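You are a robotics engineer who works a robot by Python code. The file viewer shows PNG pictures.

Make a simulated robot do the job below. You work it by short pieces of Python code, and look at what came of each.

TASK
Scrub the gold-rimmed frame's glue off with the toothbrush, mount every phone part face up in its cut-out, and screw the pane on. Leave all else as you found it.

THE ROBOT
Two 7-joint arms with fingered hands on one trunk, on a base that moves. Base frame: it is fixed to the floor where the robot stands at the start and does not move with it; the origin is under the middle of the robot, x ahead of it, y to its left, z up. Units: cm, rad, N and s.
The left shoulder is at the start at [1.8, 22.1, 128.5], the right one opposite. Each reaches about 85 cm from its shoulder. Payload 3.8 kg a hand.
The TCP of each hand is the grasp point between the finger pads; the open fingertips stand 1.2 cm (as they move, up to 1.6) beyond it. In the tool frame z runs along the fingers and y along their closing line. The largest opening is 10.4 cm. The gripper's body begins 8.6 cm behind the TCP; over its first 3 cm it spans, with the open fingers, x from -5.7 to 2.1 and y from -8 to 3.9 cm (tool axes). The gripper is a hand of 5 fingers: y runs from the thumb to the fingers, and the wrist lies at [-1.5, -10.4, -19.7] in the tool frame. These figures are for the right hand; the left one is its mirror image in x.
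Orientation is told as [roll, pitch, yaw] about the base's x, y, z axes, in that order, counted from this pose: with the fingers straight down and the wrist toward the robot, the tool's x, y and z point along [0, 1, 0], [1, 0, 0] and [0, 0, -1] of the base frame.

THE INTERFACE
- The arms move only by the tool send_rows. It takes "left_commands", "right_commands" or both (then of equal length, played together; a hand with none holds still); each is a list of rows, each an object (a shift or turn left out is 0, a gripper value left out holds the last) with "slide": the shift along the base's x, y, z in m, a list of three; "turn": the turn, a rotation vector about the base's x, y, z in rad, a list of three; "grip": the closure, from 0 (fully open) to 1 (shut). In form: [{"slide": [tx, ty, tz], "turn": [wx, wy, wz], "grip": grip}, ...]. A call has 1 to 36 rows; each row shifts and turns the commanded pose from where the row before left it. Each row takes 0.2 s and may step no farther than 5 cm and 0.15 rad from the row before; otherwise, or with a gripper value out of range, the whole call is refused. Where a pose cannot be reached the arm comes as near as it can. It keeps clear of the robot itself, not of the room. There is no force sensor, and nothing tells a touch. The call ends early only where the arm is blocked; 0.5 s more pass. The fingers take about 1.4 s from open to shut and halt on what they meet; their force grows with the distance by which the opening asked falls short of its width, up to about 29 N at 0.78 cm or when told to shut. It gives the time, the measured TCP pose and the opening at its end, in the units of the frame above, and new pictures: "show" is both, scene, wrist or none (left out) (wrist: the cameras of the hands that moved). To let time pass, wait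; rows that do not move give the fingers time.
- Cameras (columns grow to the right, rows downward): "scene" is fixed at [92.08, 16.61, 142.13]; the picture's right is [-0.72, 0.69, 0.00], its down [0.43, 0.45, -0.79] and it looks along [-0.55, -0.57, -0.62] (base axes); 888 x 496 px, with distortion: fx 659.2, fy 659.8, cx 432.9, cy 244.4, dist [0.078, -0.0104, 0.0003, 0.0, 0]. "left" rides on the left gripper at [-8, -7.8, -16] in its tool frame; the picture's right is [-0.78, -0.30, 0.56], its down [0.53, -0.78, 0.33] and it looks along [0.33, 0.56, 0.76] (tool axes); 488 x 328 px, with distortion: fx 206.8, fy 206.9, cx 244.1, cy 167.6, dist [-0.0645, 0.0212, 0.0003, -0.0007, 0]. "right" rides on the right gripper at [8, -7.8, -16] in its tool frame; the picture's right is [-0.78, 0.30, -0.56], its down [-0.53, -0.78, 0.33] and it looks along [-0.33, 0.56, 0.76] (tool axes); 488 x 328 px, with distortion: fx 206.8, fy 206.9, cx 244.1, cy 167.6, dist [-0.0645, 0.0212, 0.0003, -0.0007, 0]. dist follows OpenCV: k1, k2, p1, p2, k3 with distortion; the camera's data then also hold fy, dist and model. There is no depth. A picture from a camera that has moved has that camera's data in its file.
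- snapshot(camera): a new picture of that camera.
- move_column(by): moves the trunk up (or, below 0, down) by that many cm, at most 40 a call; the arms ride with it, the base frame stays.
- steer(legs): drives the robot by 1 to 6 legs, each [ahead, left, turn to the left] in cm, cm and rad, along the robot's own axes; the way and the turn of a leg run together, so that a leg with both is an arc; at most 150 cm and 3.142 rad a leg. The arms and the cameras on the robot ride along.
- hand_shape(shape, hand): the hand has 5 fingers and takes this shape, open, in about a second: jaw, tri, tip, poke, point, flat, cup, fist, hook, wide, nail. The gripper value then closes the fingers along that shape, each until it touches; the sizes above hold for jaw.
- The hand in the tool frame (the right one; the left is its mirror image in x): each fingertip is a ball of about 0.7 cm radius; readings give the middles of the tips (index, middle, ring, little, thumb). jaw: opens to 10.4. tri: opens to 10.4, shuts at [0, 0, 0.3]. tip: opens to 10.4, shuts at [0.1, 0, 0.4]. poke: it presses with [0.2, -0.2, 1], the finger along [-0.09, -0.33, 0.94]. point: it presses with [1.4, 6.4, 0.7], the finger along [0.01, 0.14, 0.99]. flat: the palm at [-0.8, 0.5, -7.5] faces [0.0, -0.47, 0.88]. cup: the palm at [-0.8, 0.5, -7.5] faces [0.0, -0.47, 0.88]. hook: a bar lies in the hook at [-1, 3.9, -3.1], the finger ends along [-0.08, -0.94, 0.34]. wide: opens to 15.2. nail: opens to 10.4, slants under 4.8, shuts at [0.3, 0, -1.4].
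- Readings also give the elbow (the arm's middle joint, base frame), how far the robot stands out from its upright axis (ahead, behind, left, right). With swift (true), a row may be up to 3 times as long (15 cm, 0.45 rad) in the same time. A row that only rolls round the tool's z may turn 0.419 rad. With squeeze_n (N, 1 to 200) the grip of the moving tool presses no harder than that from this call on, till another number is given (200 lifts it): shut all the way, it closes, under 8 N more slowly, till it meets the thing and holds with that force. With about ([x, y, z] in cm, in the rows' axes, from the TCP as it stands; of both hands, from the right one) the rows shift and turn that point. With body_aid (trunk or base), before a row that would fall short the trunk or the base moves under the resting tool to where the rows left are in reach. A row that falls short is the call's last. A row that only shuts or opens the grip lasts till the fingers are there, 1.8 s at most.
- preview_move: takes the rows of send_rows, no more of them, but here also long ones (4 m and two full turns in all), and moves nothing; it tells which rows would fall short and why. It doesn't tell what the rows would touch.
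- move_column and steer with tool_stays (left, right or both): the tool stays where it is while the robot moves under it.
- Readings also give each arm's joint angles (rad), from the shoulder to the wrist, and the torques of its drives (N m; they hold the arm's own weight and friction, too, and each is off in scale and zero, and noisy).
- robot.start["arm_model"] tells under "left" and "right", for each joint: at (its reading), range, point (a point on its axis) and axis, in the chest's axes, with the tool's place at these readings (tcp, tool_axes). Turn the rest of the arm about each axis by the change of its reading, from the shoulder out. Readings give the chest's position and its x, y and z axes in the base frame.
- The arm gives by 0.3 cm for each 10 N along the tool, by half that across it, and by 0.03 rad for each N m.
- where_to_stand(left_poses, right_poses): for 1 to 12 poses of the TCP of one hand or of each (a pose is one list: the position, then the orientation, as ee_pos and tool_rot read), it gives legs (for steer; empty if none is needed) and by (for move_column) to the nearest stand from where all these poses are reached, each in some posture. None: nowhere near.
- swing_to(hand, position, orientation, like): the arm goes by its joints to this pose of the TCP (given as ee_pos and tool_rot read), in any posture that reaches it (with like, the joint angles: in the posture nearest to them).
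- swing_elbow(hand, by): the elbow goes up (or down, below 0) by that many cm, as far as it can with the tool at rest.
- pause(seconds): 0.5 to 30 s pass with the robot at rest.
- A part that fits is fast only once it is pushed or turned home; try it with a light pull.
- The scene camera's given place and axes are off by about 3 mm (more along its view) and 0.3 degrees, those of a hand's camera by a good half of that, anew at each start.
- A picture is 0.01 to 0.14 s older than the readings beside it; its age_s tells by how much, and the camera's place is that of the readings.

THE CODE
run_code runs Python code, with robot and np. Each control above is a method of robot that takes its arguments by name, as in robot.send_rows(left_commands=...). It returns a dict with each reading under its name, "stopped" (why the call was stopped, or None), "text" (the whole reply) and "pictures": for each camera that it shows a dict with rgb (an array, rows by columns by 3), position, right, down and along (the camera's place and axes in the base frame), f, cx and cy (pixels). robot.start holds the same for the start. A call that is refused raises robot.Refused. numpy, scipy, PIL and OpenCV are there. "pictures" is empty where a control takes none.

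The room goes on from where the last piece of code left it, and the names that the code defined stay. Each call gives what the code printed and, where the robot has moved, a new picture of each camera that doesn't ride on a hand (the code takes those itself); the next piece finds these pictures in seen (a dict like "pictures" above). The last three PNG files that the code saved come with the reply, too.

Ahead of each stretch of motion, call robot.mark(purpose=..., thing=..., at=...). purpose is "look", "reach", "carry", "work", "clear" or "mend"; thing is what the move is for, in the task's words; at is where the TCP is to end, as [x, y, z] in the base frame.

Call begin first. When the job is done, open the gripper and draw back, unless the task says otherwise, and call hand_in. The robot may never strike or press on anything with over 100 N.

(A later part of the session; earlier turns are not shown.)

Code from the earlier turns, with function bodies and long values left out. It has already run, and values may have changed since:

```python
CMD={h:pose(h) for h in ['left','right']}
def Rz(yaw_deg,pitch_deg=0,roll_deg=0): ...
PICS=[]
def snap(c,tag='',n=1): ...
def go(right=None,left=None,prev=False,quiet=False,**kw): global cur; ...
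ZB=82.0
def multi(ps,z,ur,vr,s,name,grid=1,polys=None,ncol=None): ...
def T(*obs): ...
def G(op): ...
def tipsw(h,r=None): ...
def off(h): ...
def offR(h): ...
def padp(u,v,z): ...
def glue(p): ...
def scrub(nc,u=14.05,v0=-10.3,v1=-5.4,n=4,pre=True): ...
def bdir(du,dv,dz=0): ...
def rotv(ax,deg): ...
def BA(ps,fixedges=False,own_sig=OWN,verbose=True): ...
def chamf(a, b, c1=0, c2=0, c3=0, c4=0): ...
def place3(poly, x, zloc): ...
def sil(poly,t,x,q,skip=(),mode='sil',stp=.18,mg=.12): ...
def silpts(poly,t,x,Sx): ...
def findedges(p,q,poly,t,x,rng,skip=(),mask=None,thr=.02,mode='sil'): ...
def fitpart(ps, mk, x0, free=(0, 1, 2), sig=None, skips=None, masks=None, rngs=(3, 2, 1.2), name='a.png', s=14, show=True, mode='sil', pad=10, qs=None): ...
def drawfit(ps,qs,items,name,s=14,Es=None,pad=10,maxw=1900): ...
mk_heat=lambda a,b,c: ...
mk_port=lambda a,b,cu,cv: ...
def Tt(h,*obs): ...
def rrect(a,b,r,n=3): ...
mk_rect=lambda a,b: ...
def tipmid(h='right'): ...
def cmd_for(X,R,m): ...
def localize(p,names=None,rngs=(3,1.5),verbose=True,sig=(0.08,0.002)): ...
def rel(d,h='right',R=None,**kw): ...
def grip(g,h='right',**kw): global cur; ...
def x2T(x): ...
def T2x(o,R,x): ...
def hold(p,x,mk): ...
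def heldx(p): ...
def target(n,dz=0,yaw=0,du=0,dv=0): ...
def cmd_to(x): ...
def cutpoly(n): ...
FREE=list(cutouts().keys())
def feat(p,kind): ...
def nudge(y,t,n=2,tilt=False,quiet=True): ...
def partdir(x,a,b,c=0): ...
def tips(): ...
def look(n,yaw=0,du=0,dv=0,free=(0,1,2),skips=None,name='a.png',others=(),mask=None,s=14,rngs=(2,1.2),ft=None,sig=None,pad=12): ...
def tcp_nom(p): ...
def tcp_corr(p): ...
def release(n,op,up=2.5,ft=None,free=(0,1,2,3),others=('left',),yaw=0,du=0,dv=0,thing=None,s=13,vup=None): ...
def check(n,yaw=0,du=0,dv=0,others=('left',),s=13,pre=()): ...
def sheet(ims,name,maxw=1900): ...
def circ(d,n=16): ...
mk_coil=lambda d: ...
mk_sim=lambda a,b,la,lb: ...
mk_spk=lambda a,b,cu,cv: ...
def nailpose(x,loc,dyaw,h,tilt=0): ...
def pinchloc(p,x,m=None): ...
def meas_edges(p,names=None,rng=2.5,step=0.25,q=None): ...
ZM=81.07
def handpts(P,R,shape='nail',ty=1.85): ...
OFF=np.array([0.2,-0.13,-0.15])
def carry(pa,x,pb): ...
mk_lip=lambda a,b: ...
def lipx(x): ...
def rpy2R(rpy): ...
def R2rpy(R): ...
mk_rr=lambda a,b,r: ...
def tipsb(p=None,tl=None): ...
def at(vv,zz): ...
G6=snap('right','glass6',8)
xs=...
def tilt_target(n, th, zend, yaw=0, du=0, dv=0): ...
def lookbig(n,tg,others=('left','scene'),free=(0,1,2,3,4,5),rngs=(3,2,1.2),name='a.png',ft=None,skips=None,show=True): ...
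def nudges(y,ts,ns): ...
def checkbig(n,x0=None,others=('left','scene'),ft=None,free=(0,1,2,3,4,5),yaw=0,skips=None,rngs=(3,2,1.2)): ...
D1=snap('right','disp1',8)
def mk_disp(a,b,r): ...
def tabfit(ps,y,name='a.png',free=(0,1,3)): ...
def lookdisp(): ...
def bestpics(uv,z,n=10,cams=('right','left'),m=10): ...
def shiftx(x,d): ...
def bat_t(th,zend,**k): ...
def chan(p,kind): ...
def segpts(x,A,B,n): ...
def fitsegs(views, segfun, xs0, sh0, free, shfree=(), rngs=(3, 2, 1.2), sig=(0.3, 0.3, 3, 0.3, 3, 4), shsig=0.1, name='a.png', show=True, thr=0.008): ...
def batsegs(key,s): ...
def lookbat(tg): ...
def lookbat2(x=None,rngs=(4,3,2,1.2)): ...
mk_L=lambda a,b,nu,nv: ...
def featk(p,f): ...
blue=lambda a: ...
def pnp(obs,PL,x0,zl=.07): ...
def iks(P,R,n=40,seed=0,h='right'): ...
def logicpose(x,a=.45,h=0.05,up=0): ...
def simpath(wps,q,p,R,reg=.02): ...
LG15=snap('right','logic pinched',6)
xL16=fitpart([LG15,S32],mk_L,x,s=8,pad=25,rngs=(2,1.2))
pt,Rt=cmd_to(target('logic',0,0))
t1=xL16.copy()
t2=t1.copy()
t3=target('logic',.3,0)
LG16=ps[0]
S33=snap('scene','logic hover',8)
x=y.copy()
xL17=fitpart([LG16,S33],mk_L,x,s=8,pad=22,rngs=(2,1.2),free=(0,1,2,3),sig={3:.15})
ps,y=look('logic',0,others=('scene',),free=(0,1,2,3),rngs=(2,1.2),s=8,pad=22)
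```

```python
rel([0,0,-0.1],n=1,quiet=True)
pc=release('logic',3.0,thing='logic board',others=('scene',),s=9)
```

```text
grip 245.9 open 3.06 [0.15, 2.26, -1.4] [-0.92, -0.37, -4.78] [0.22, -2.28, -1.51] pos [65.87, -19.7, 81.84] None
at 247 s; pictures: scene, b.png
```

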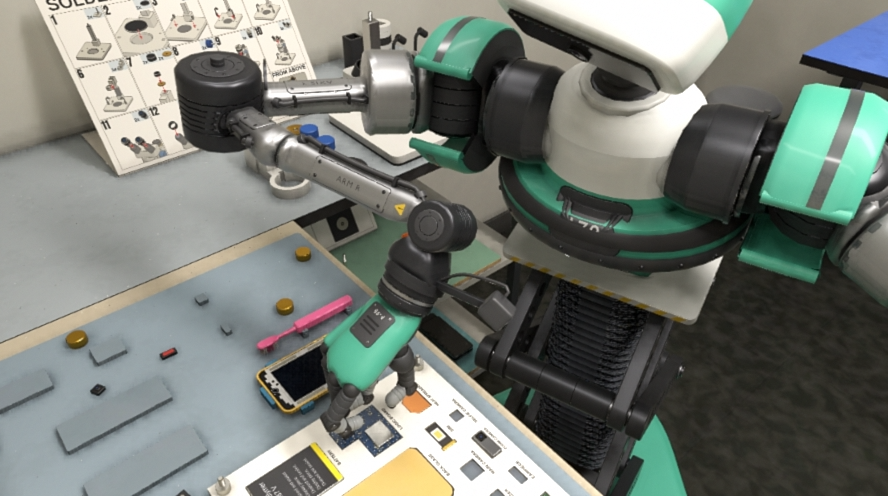

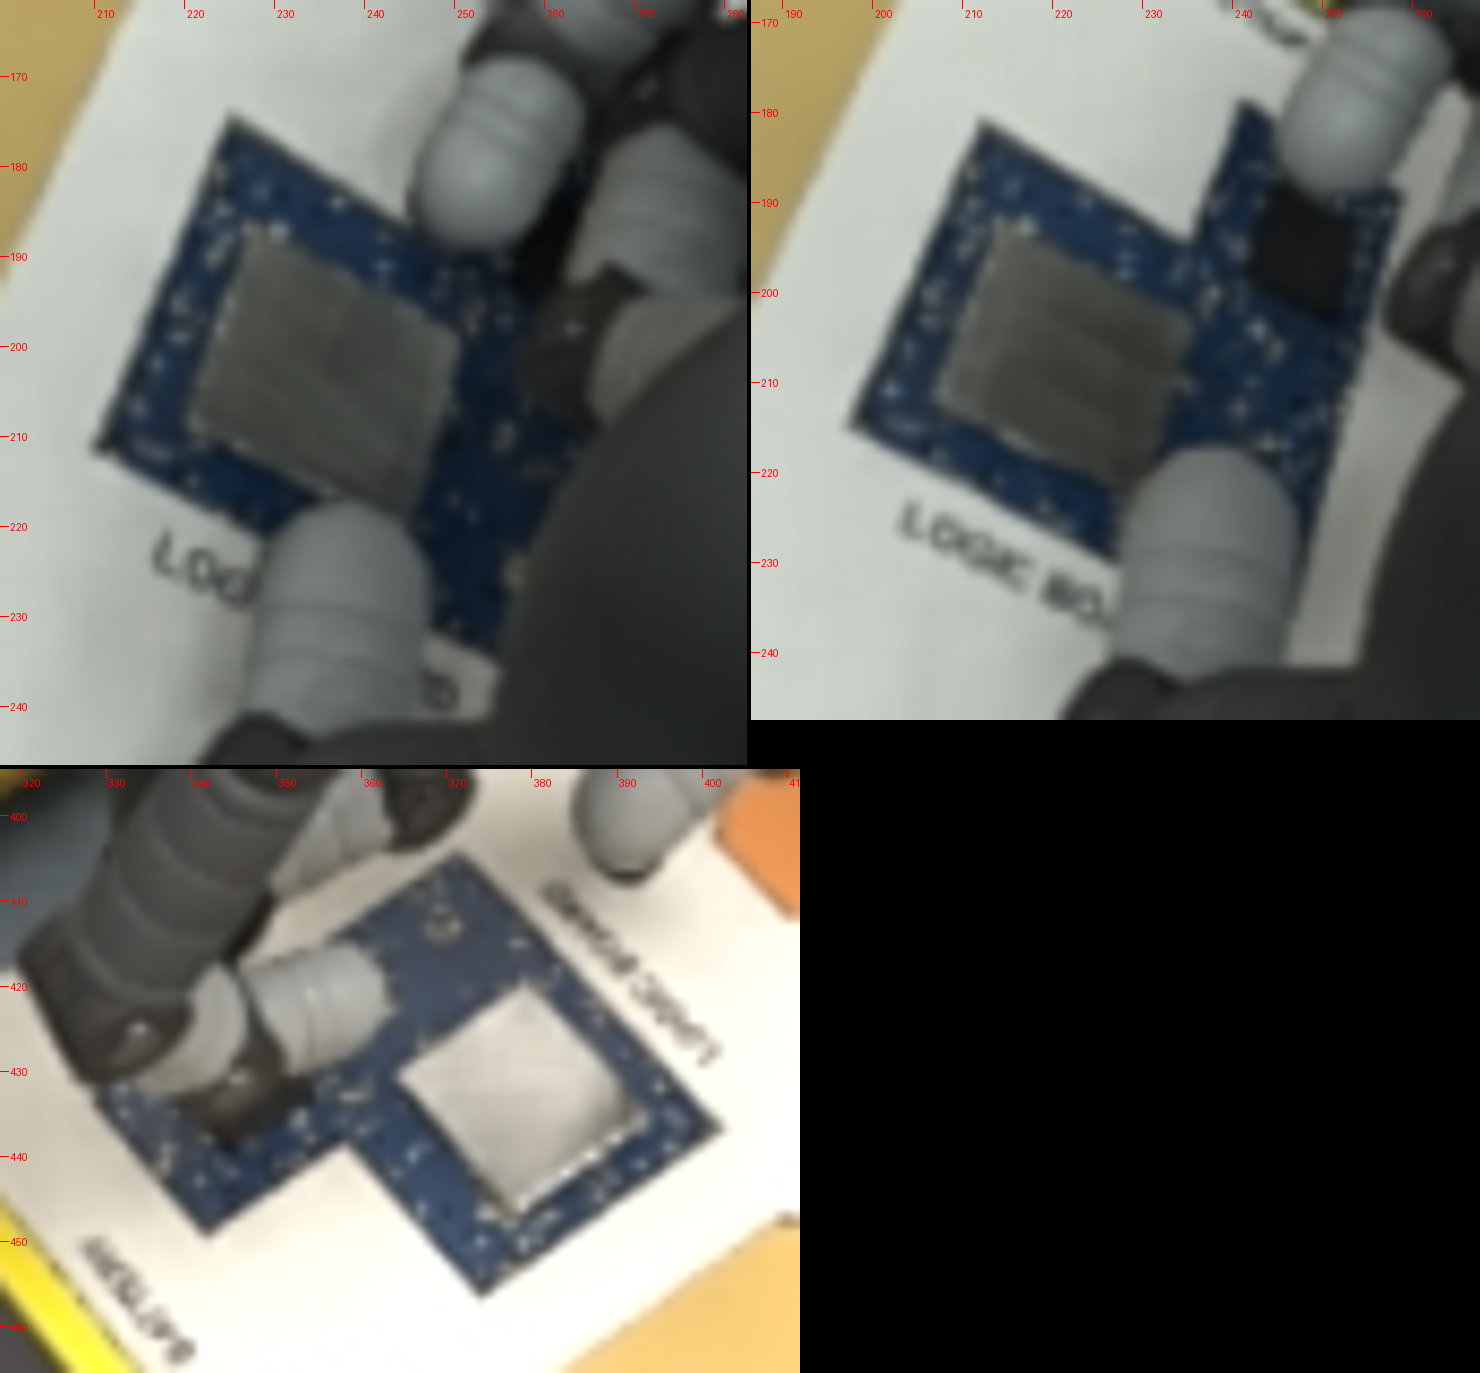

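```python
FREE.remove('logic')
S34=snap('scene','ear',8)
bp=bestpics((21.5,-22),ZM,8);print(bp)
```

```text
(17.0, 44, 'right', 'heat2', [213.0, 281.0])
(17.0, 45, 'right', 'heat3', [211.0, 283.0])
(17.0, 46, 'right', 'heat4', [212.0, 281.0])
(17.5, 113, 'right', 'glass4', [137.0, 225.0])
(17.6, 115, 'right', 'glass5', [137.0, 225.0])
(17.6, 123, 'right', 'glass8', [100.0, 197.0])
(17.6, 125, 'right', 'glass9', [100.0, 196.0])
(17.7, 111, 'right', 'glass3', [136.0, 227.0])
[44, 45, 46, 113, 115, 123, 125, 111]
at 247 s; pictures: none, as the robot has not moved
```

```python
ps=[PICS[44],PICS[113],PICS[123],D1,G6,S34]
multi(ps,ZM+.3,(19.5,23.5),(-24,-20),110,'a.png',ncol=3)
print([ (i,p['tag']) for i,p in enumerate(PICS) if p is D1 or p is G6])
```

```text
[(119, 'glass6'), (141, 'disp1')]
at 247 s; pictures: a.png
```

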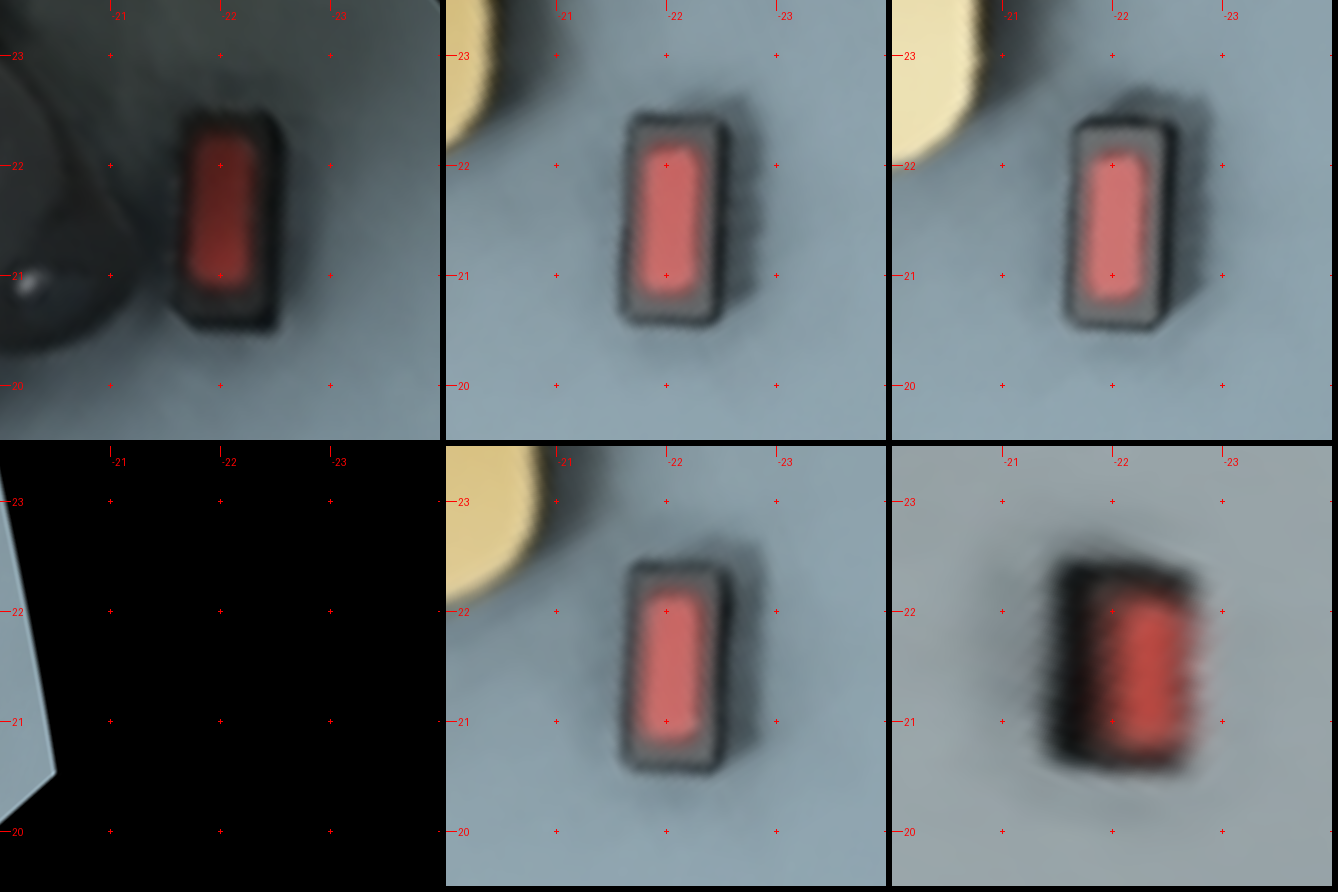

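```python
xe=fitpart([PICS[44],PICS[113],PICS[123],G6,S34],mk_rect,[21.5,-22.06,87.5,ZM,0,0,.42,.9,1.9],free=(0,1,2,6,7,8),s=16,pad=6)
```

```text
fit [ 21.473 -22.074  87.141  81.07    0.      0.      0.496   0.874   1.888] res [(24, 0.31), (24, 0.05), (23, 0.06), (24, 0.22), (24, 0.21)]
at 247 s; pictures: a.png
```

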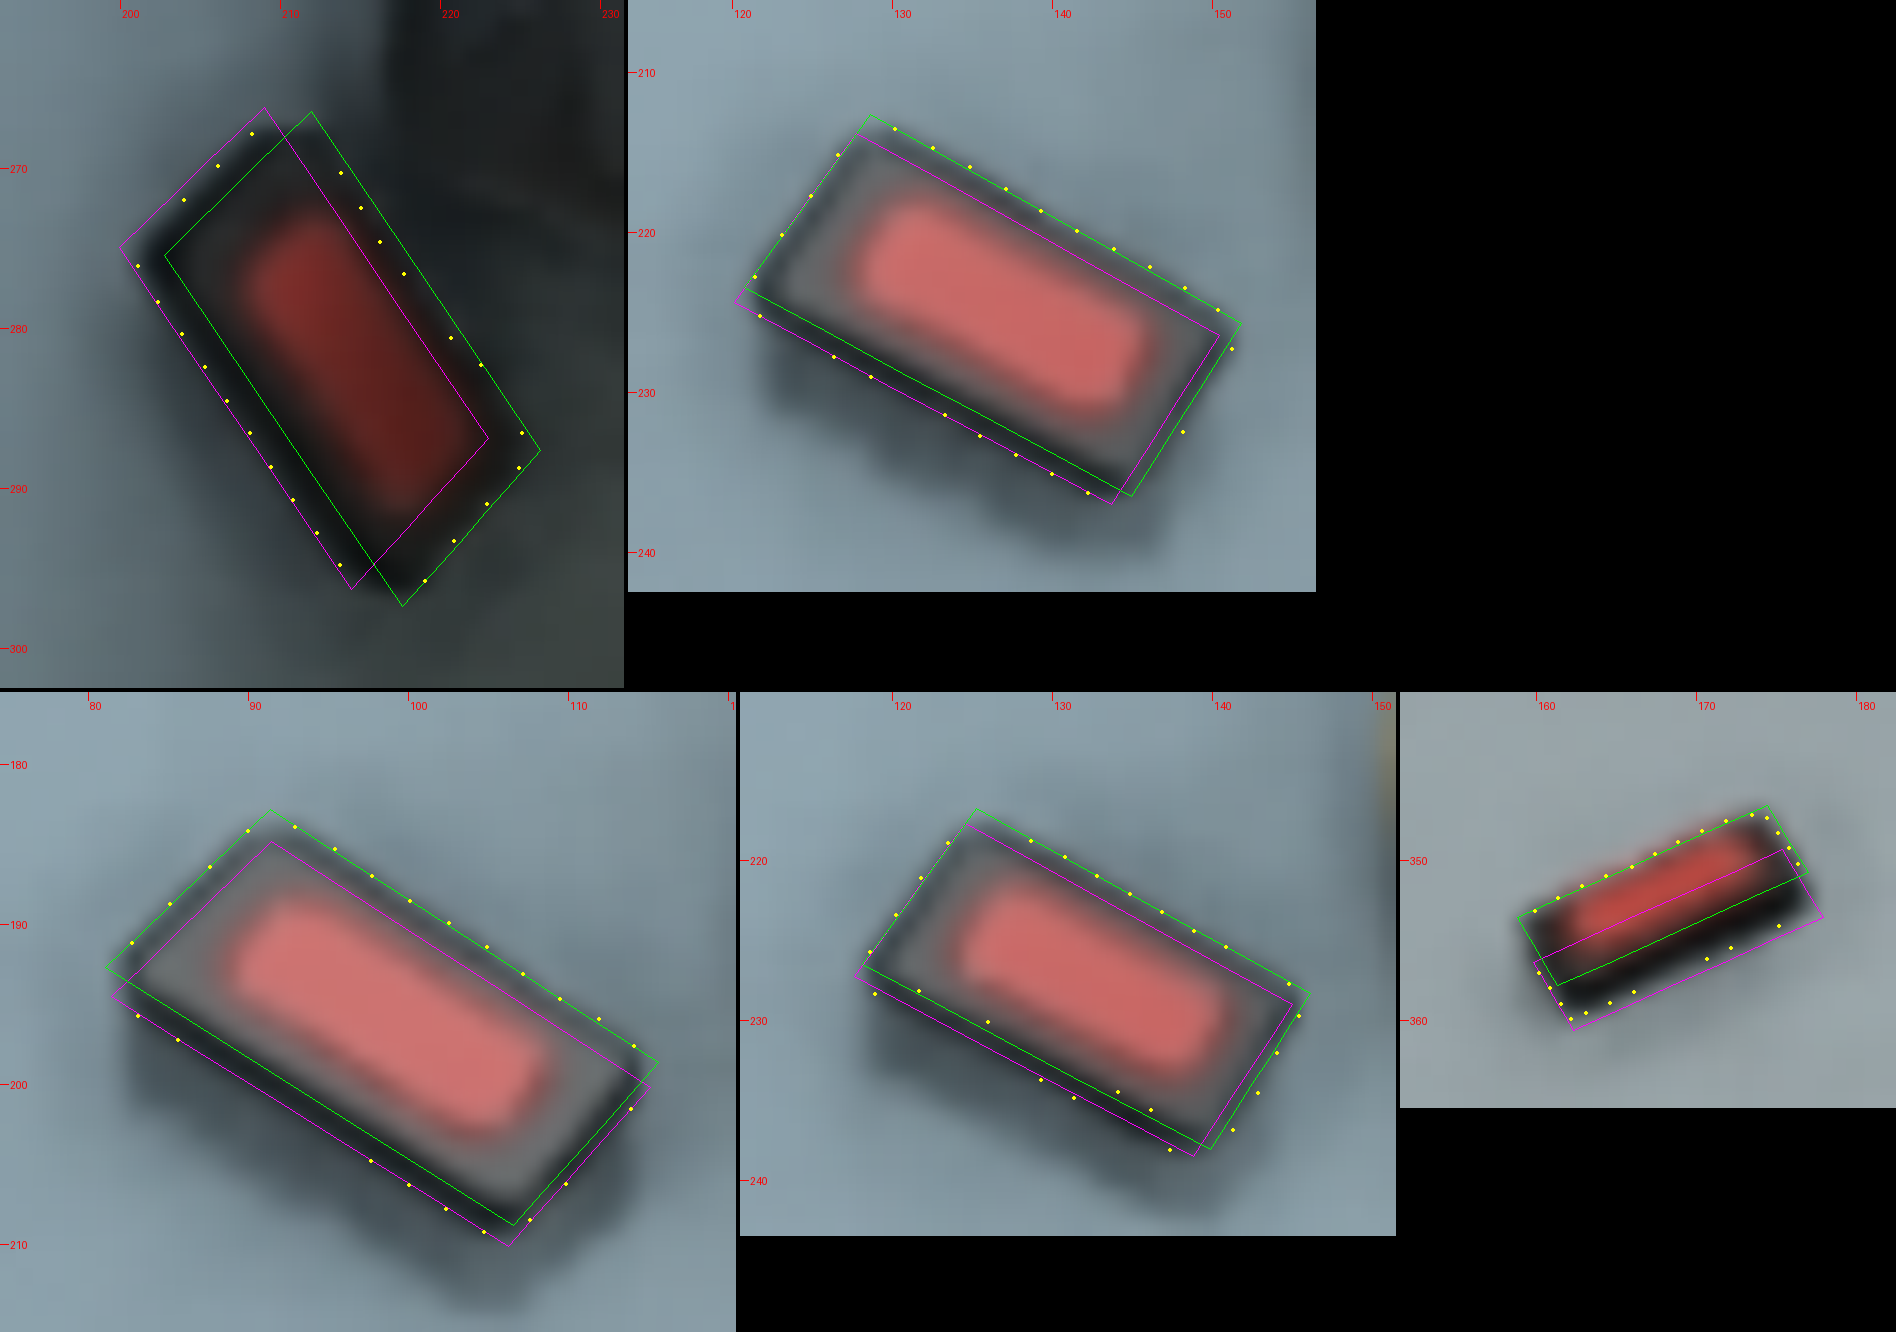

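```python
xe[6:]=[.48,.89,1.89]
p1,R1=nailpose(xe,(0,0),0,1.3)
robot.mark(purpose='reach',thing='earpiece',at=[float(a) for a in p1+OFF-[0,0,1.3]])
wps=[dict(p=[72,-29,86],R=Rz(25),g0=G(3),g=G(2.4)),dict(p=p1+[-.7,3,2.8],R=Rz(75),g0=G(2.4),g=G(1.9)),dict(p=p1+[0,0,.8],R=R1,n=2),dict(p=p1,R=R1,n=2)]
go(right=wps)
E1=snap('right','ear1',8);localize(E1,FREE)
xe1=fitpart([E1],mk_rect,xe,s=16,pad=16);print(pinchloc(E1,xe1));tips()
```

```text
right t 250.8 pos [ 76.72 -46.85  81.57] err [ 0.4  -0.31 -0.21] rpy [-0.1 -0.1 83. ] open 1.8 elbow [45.1, -66.68, 104.15] q [1.848, 1.513, -1.665, 1.644, 2.164, -1.201, -1.208] chest [24.45, -19.46, 105.52]
loc right 85 res 0.05 [ 0.014 -0.038 -0.025] [-0.041  0.002  0.035]
fit [ 21.527 -22.115  87.135  81.07    0.      0.      0.48    0.89    1.89 ] res [(19, 0.1)]
[-0.062 -0.185  1.32 ]
tips [0.39, 1.75, -1.3] [0.2, -1.66, -1.45] gap 3.41
at 251 s; pictures: scene, a.png
```

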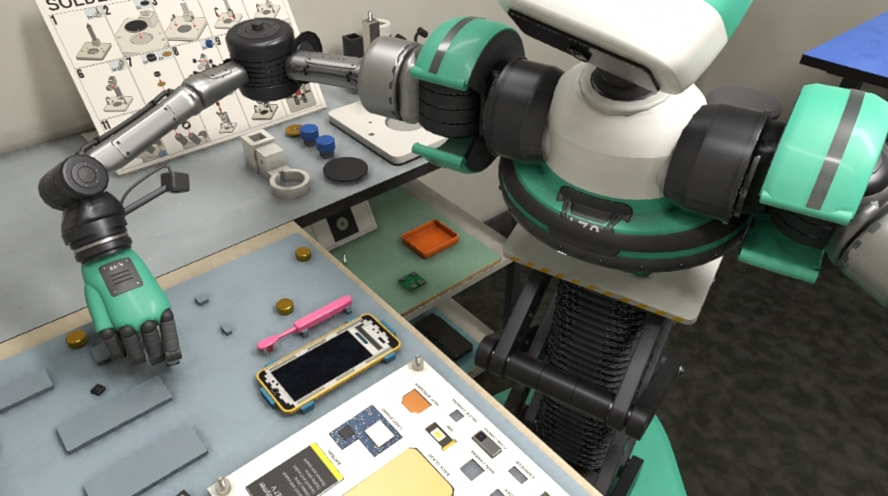

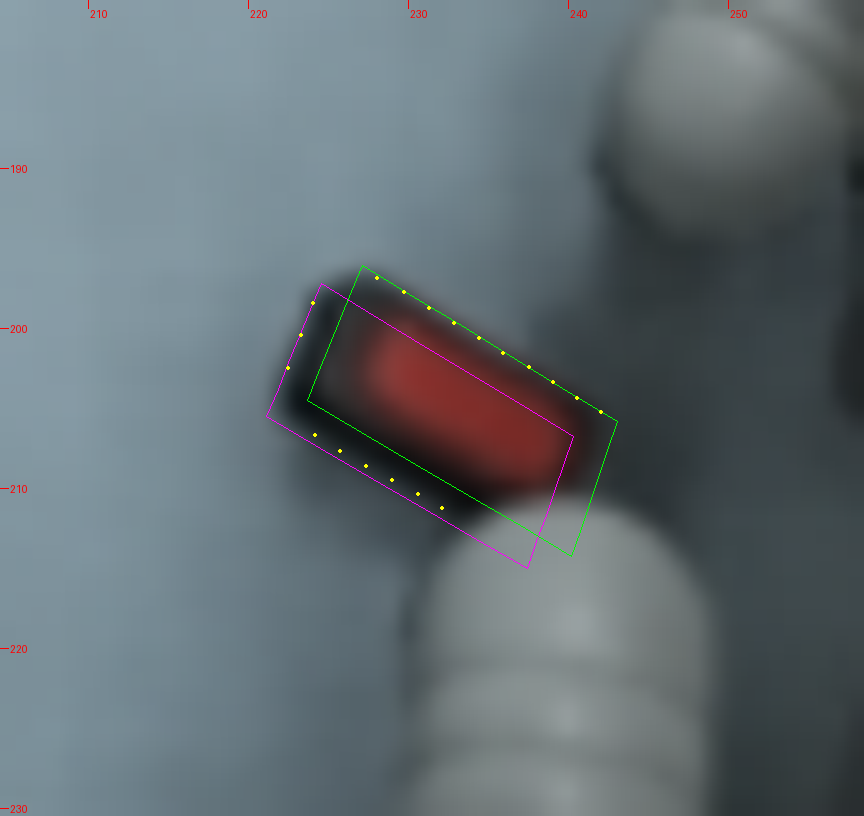

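```python
def down_pinch(p,x,mk,loc=(0,0),h=0.08,sq=5,s=16,pad=16,ft=None,rngs=(3,2,1.2),free=(0,1,2)):
    l=pinchloc(p,x)
    d=partdir(x,loc[0]-l[0],loc[1]-l[1],0)+np.array([0,0,-l[2]+h])
    pp,R=CMD['right']
    go(right=[dict(p=pp+d*[1,1,.5],n=1),dict(p=pp+d,n=2)])
    grip(1,squeeze_n=sq);tips()
    q=snap('right','pinched',8);localize(q,FREE)
    y=fitpart([feat(q,ft) if ft else q],mk,x,s=s,pad=pad,rngs=rngs,free=free);print('pinchloc',pinchloc(q,y))
    return q,y
E2,xe2=down_pinch(E1,xe1,mk_rect,h=.1)
```

```text
right t 251.7 pos [ 76.59 -46.72  80.42] err [ 0.44 -0.26 -0.14] rpy [-0.1 -0.1 83. ] open 1.8 elbow [45.21, -67.04, 104.15] q [1.826, 1.513, -1.676, 1.649, 2.166, -1.171, -1.222] chest [24.45, -19.45, 105.52]
grip 253.2 open 0.35 [0.39, 0.71, -1.3] [-0.78, -0.38, -5.27] [0.34, -1.24, -1.52] pos [76.58, -46.72, 80.44] None
tips [0.39, 0.71, -1.3] [0.34, -1.24, -1.52] gap 1.95
loc right 75 res 0.06 [-0.034 -0.024 -0.062] [-0.03  -0.051  0.052]
fit [ 21.475 -22.202  87.804  81.07    0.      0.      0.48    0.89    1.89 ] res [(13, 0.11)]
pinchloc [ 0.175 -0.02   0.099]
at 253 s; pictures: scene, a.png
```

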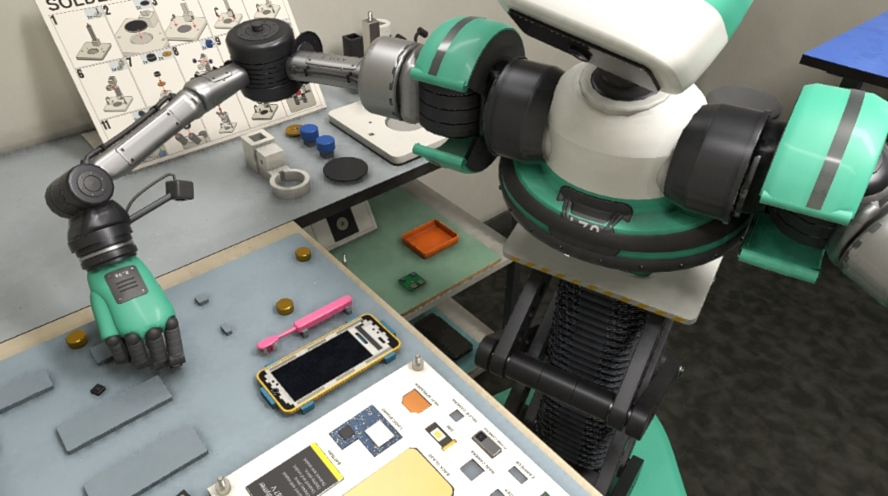

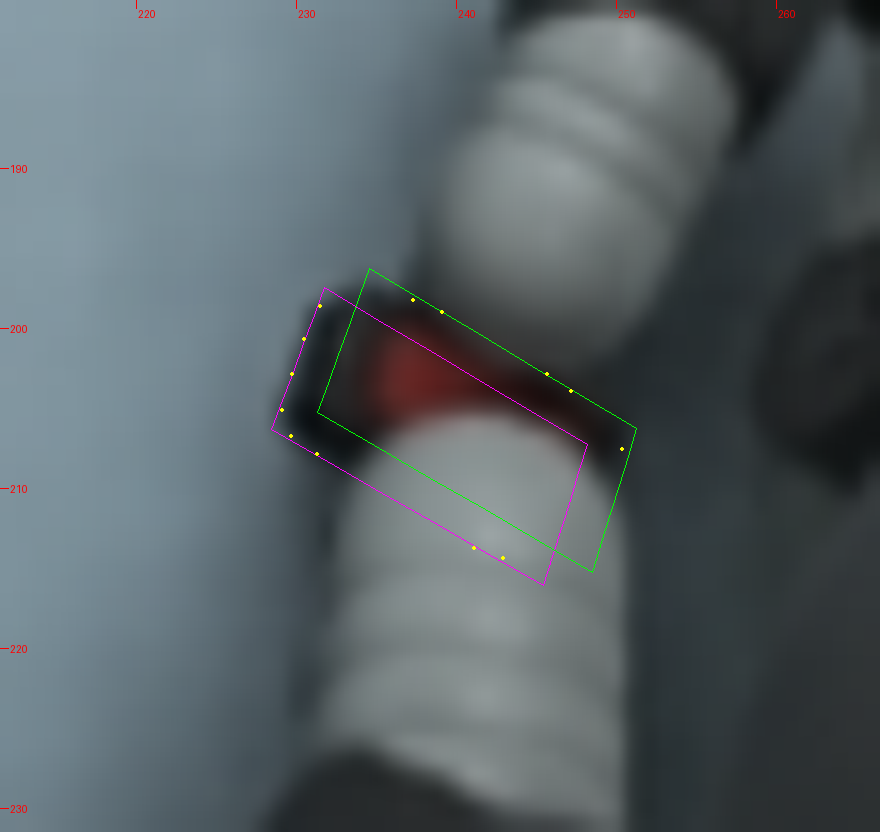

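```python
hold(E2,xe2,mk_rect)
pt,Rt=cmd_to(target('ear',0,0));ph,Rh=cmd_to(target('ear',0.6,0))
robot.mark(purpose='carry',thing='earpiece',at=[float(a) for a in pt+OFF])
p,R=CMD['right']
wps=[dict(p=p+[0,0,.8],n=1),dict(p=p+[0,0,2],n=1),dict(p=p+[-.3,2,4],R=Rz(78),n=1),dict(p=[72,-30,85.5],R=Rz(40),v=3.6),dict(p=ph+[1.5,-3,2.7],R=Rz(0),v=3.6),dict(p=ph+[0,0,1.2],R=Rh,n=2),dict(p=ph,R=Rh,n=2)]
r=go(right=wps,prev=True)
if 'every row' in r['text']:
    go(right=wps);tips()
    ps,y=look('ear',0,others=('left',),rngs=(2,1.2),s=16,pad=14)
```

```text
in tool [ 0.168 -0.256 -0.642]
preview 20 every row is in reach
right fingertips at the last pose, as now bent (base frame): [[60.0, -5.7, 83.7], [58.8, -6.7, 87.7], [58.4, -8.4, 88.4], [58.2, -9.5, 89.1], [58.1, -5.6, 83.9]]
right t 257.6 pos [59.26 -6.04 82.31] err [ 0.35 -0.25 -0.21] rpy [-0.7  0.  -4.7] open 0.31 elbow [62.65, -35.75, 107.37] q [1.965, 0.211, -1.726, 2.077, 1.094, -1.787, 2.171] chest [24.45, -19.43, 105.48]
tips [0.39, 0.71, -1.3] [0.34, -1.24, -1.52] gap 1.95
loc right 271 res 0.09 [0.045 0.015 0.098] [0.041 0.027 0.059]
loc left 283 res 0.09 [-0.062  0.102  0.003] [-0.057 -0.066  0.241]
carried [ 1.35  17.472  0.181 83.015 -0.364  0.071]
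fit [ 1.328 17.537  1.108 83.015 -0.364  0.071  0.48   0.89   1.89 ] res [(15, 0.23), (23, 0.14)]
to go (u,v,yaw,height) [-0.194  0.054] -1.11 0.602
at 258 s; pictures: scene, a.png
```

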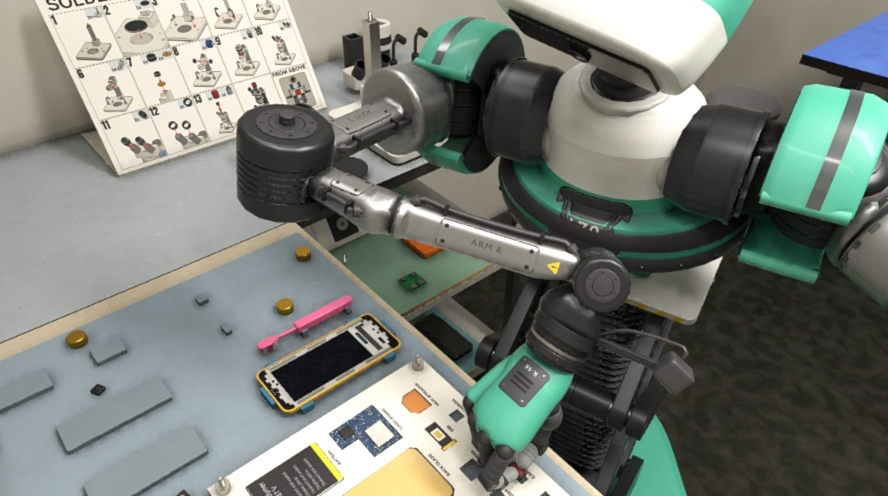

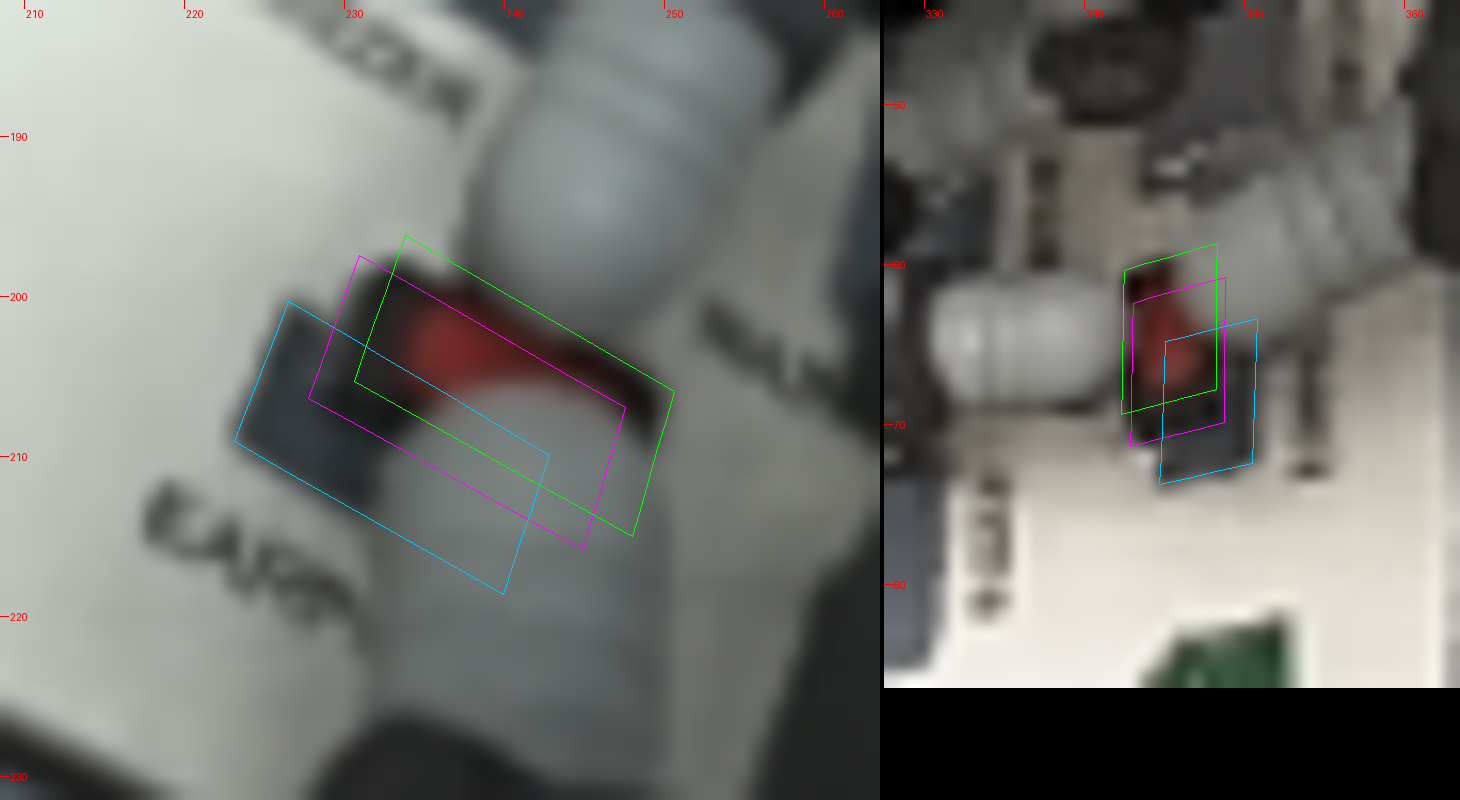

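```python
y2=y.copy();y2[:3]=[1.335,17.51,.7]
hold(ps[0],y2,mk_rect)
nudge(y2,target('ear',0.06,0),3)
ps,y=look('ear',0,others=('left',),rngs=(1.2,),s=16,pad=14)
```

```text
in tool [ 0.206 -0.271 -0.642]
loc right 262 res 0.08 [-0.106 -0.042  0.012] [-0.014 -0.012 -0.002]
loc left 286 res 0.10 [-0.072  0.142  0.02 ] [-0.055 -0.054  0.244]
carried [ 1.161 17.569  0.21  82.522 -0.35   0.089]
fit [ 1.106 17.595  1.488 82.522 -0.35   0.089  0.48   0.89   1.89 ] res [(1, 0.05), (12, 0.19)]
to go (u,v,yaw,height) [ 0.028 -0.003] -1.49 0.109
at 259 s; pictures: scene, a.png
```

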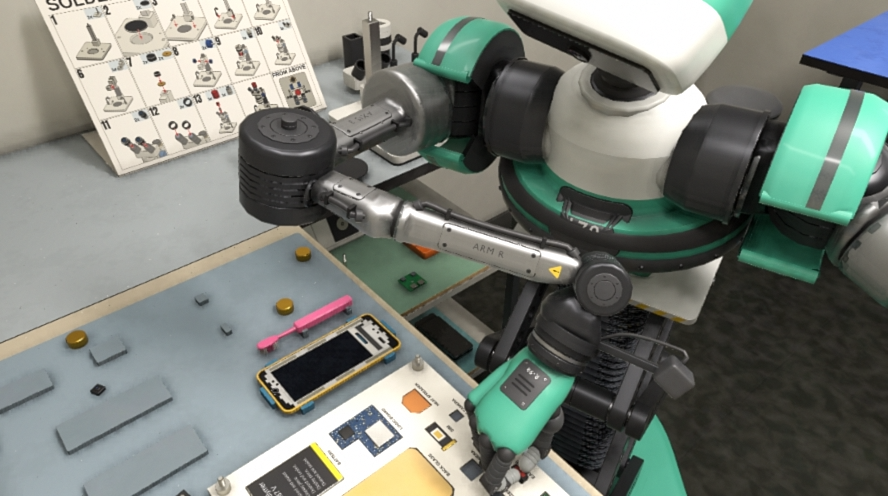

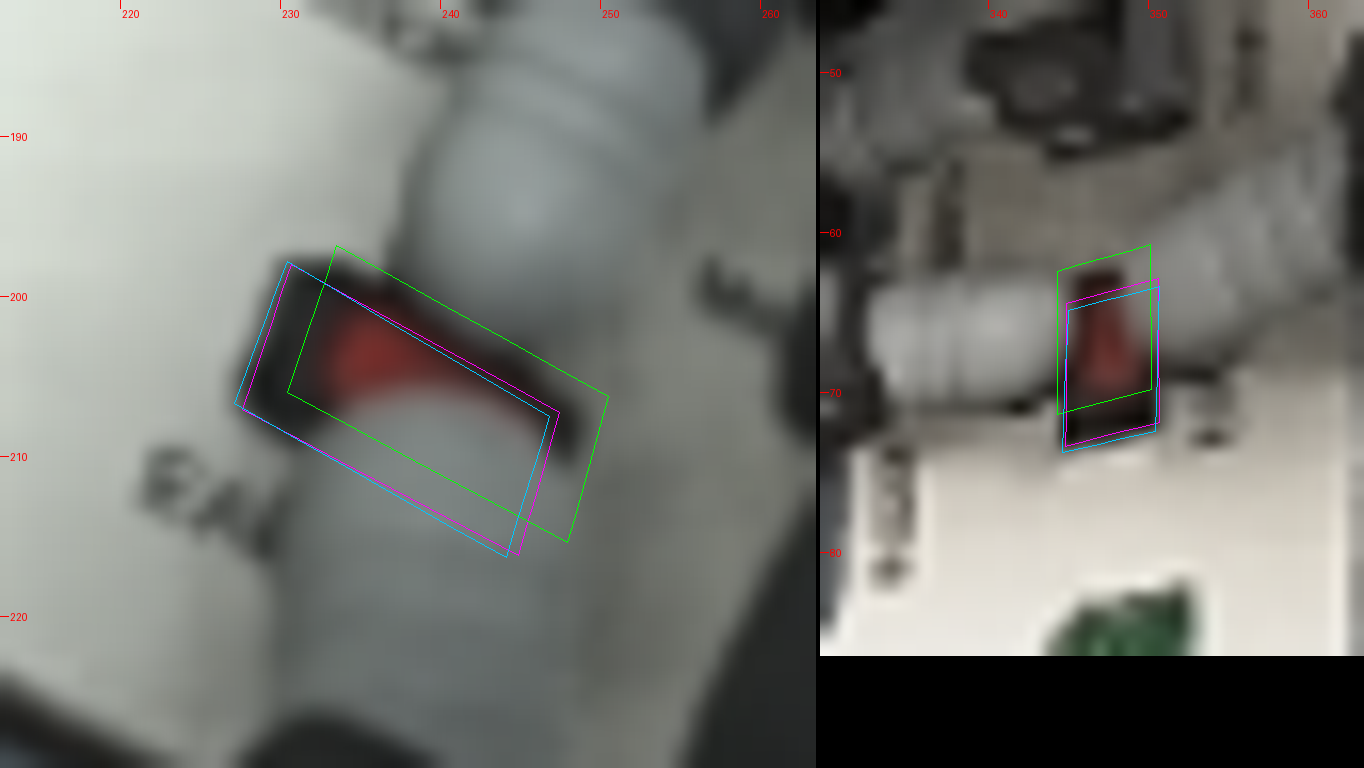

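```python
rel([0,0,-0.13],n=1,quiet=True)
pc=release('ear',1.9,thing='earpiece',others=('left','scene'),s=16)
```

```text
grip 260.8 open 1.79 [0.28, 1.59, -1.24] [-0.8, -0.4, -4.71] [0.32, -1.78, -1.55] pos [59.15, -5.91, 81.66] None
at 262 s; pictures: scene, b.png
```

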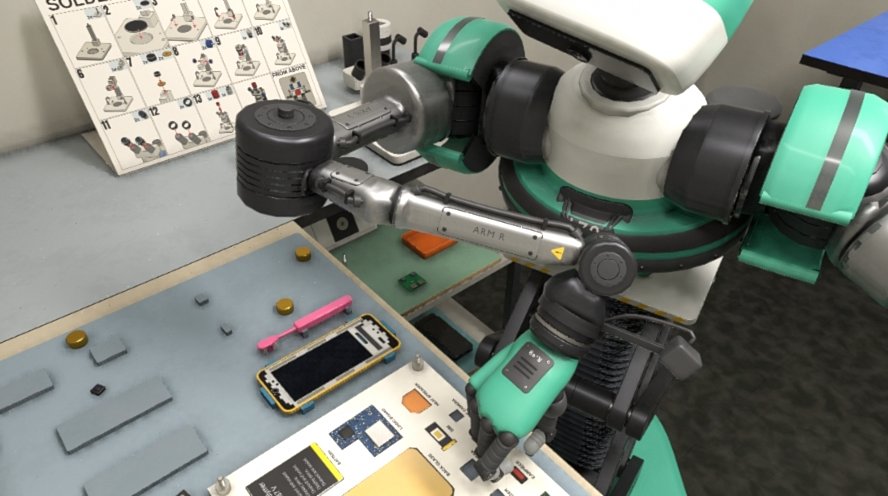

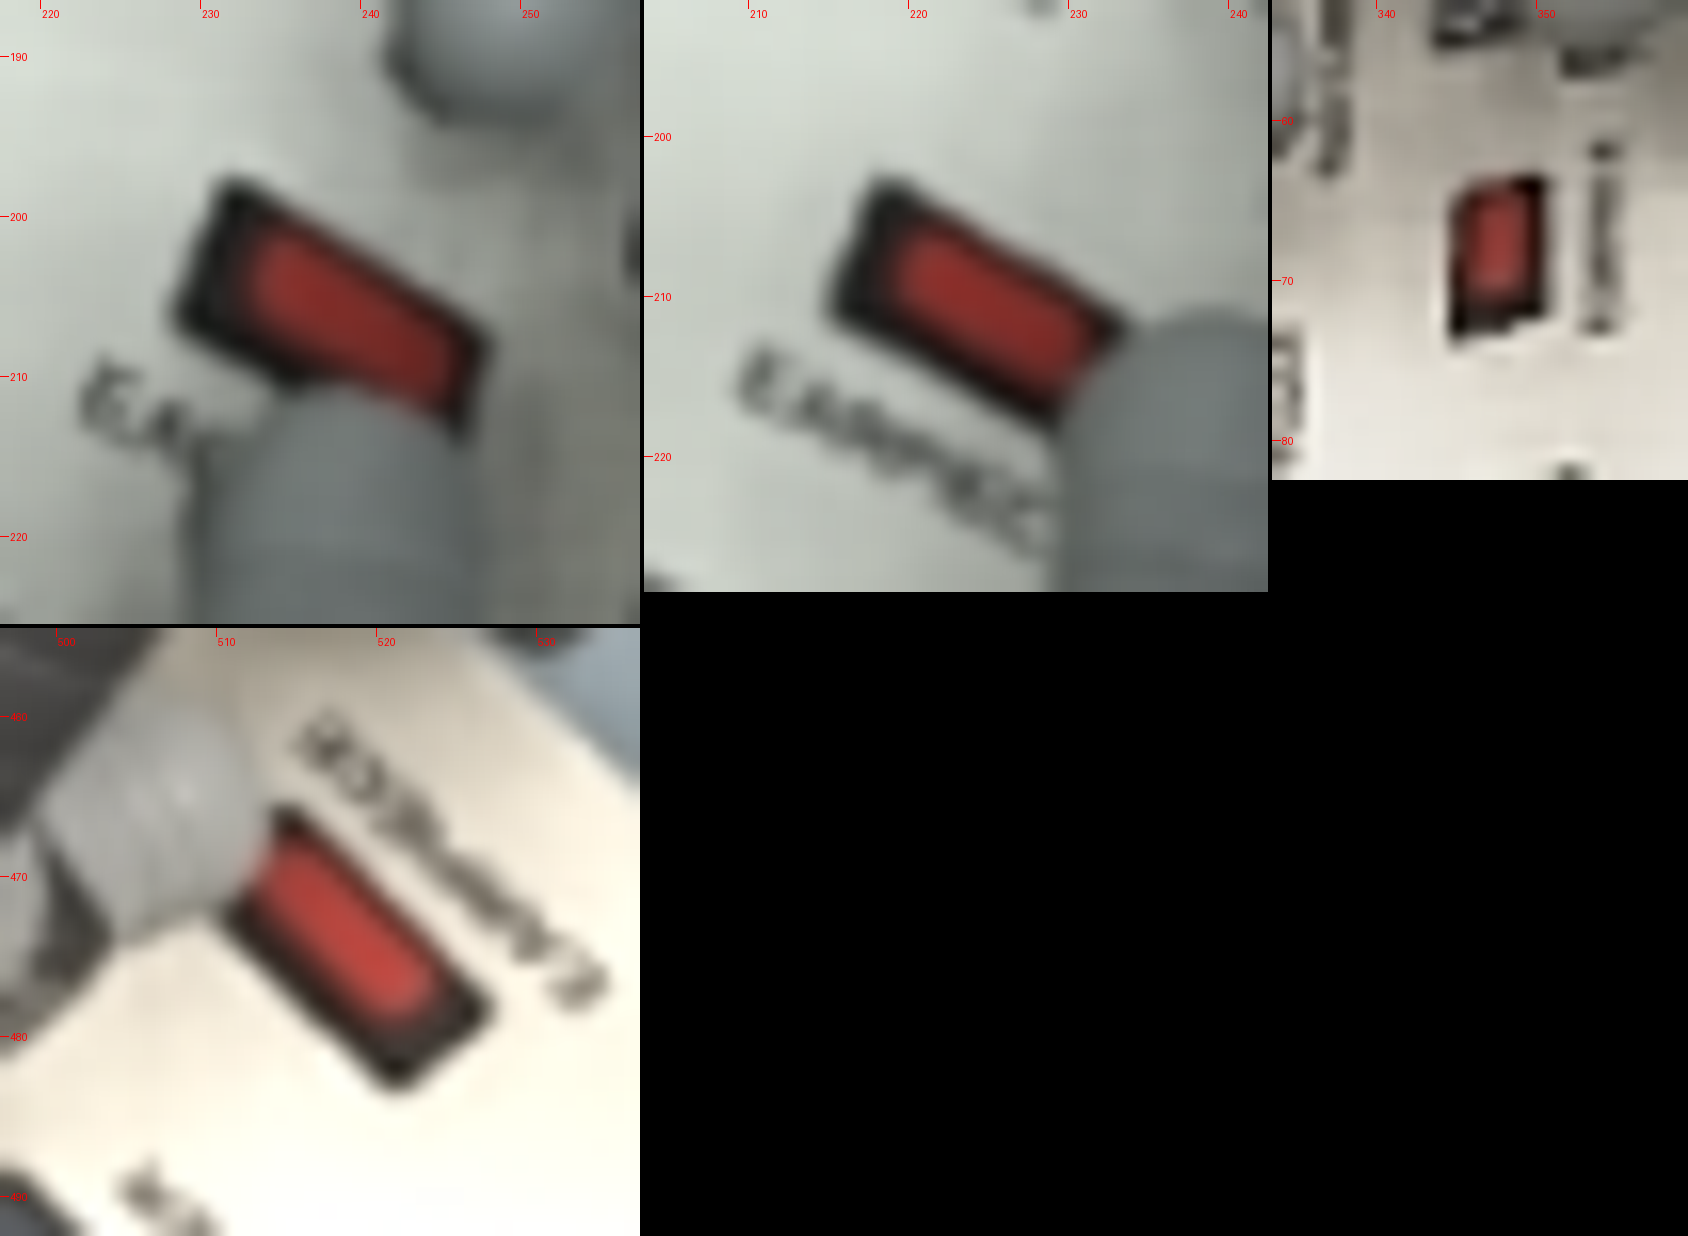

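```python
FREE.remove('ear')
def redc(p,box):
    a=p['rgb'].astype(float)[box[1]:box[3],box[0]:box[2]];w=np.clip(a[...,0]-a[...,1]-25,0,None)
    yy,xx=np.mgrid[box[1]:box[3],box[0]:box[2]];return np.array([(xx*w).sum(),(yy*w).sum()])/w.sum()
print(T((pc[1],redc(pc[1],(212,200,238,222))),(pc[2],redc(pc[2],(343,60,353,75))),(pc[3],redc(pc[3],(508,464,530,486)))))
print(T((PICS[113],redc(PICS[113],(118,210,156,240))),(PICS[123],redc(PICS[123],(80,180,120,212))),(S34,redc(S34,(155,344,180,362)))))
bp=bestpics((29.7,-21.8),ZM,14);print(xs)
```

```text
(array([58.864, -5.655, 82.635]), array([ 1.121, 17.668]), [0.0, 0.03, 0.03])
(array([ 76.367, -46.743,  81.599]), array([ 21.477, -22.084]), [0.0, 0.01, 0.01])
(15.6, 91, 'right', 'zoom2', [20.0, 279.0])
(15.6, 92, 'right', 'zoom3', [21.0, 280.0])
(17.0, 89, 'right', 'zoom1', [29.0, 270.0])
(18.5, 123, 'right', 'glass8', [197.0, 248.0])
(18.5, 125, 'right', 'glass9', [197.0, 248.0])
(19.6, 127, 'right', 'glass10', [192.0, 249.0])
(19.7, 121, 'right', 'glass7', [188.0, 251.0])
(19.7, 122, 'right', 'glass7', [188.0, 251.0])
(19.9, 113, 'right', 'glass4', [226.0, 264.0])
(19.9, 115, 'right', 'glass5', [226.0, 264.0])
(20.1, 111, 'right', 'glass3', [225.0, 266.0])
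(21.5, 110, 'right', 'glass2', [216.0, 266.0])
(21.5, 163, 'right', 'bat2', [192.0, 118.0])
(21.9, 117, 'right', 'glass6', [215.0, 263.0])
[ 29.7   -21.823  26.798  81.07    0.      0.      0.489   1.124   1.209]
at 262 s; pictures: none, as the robot has not moved
```

```python
ps=[PICS[91],PICS[89],PICS[123],PICS[113],PICS[163],S34]
multi(ps,ZM+.45,(28.2,31.2),(-23.3,-20.3),150,'a.png',ncol=3)
xs1=fitpart([PICS[91],PICS[89],PICS[123],PICS[163],S34],mk_rect,[29.7,-21.82,27,ZM,0,0,.45,1.19,1.19],free=(0,1,2,6,7,8),s=14,pad=6,name='b.png')
```

```text
fit [ 29.736 -21.936  26.985  81.07    0.      0.      0.403   1.108   1.158] res [(13, 0.12), (8, 0.14), (14, 0.29), (20, 0.26), (23, 0.09)]
at 262 s; pictures: a.png, b.png
```

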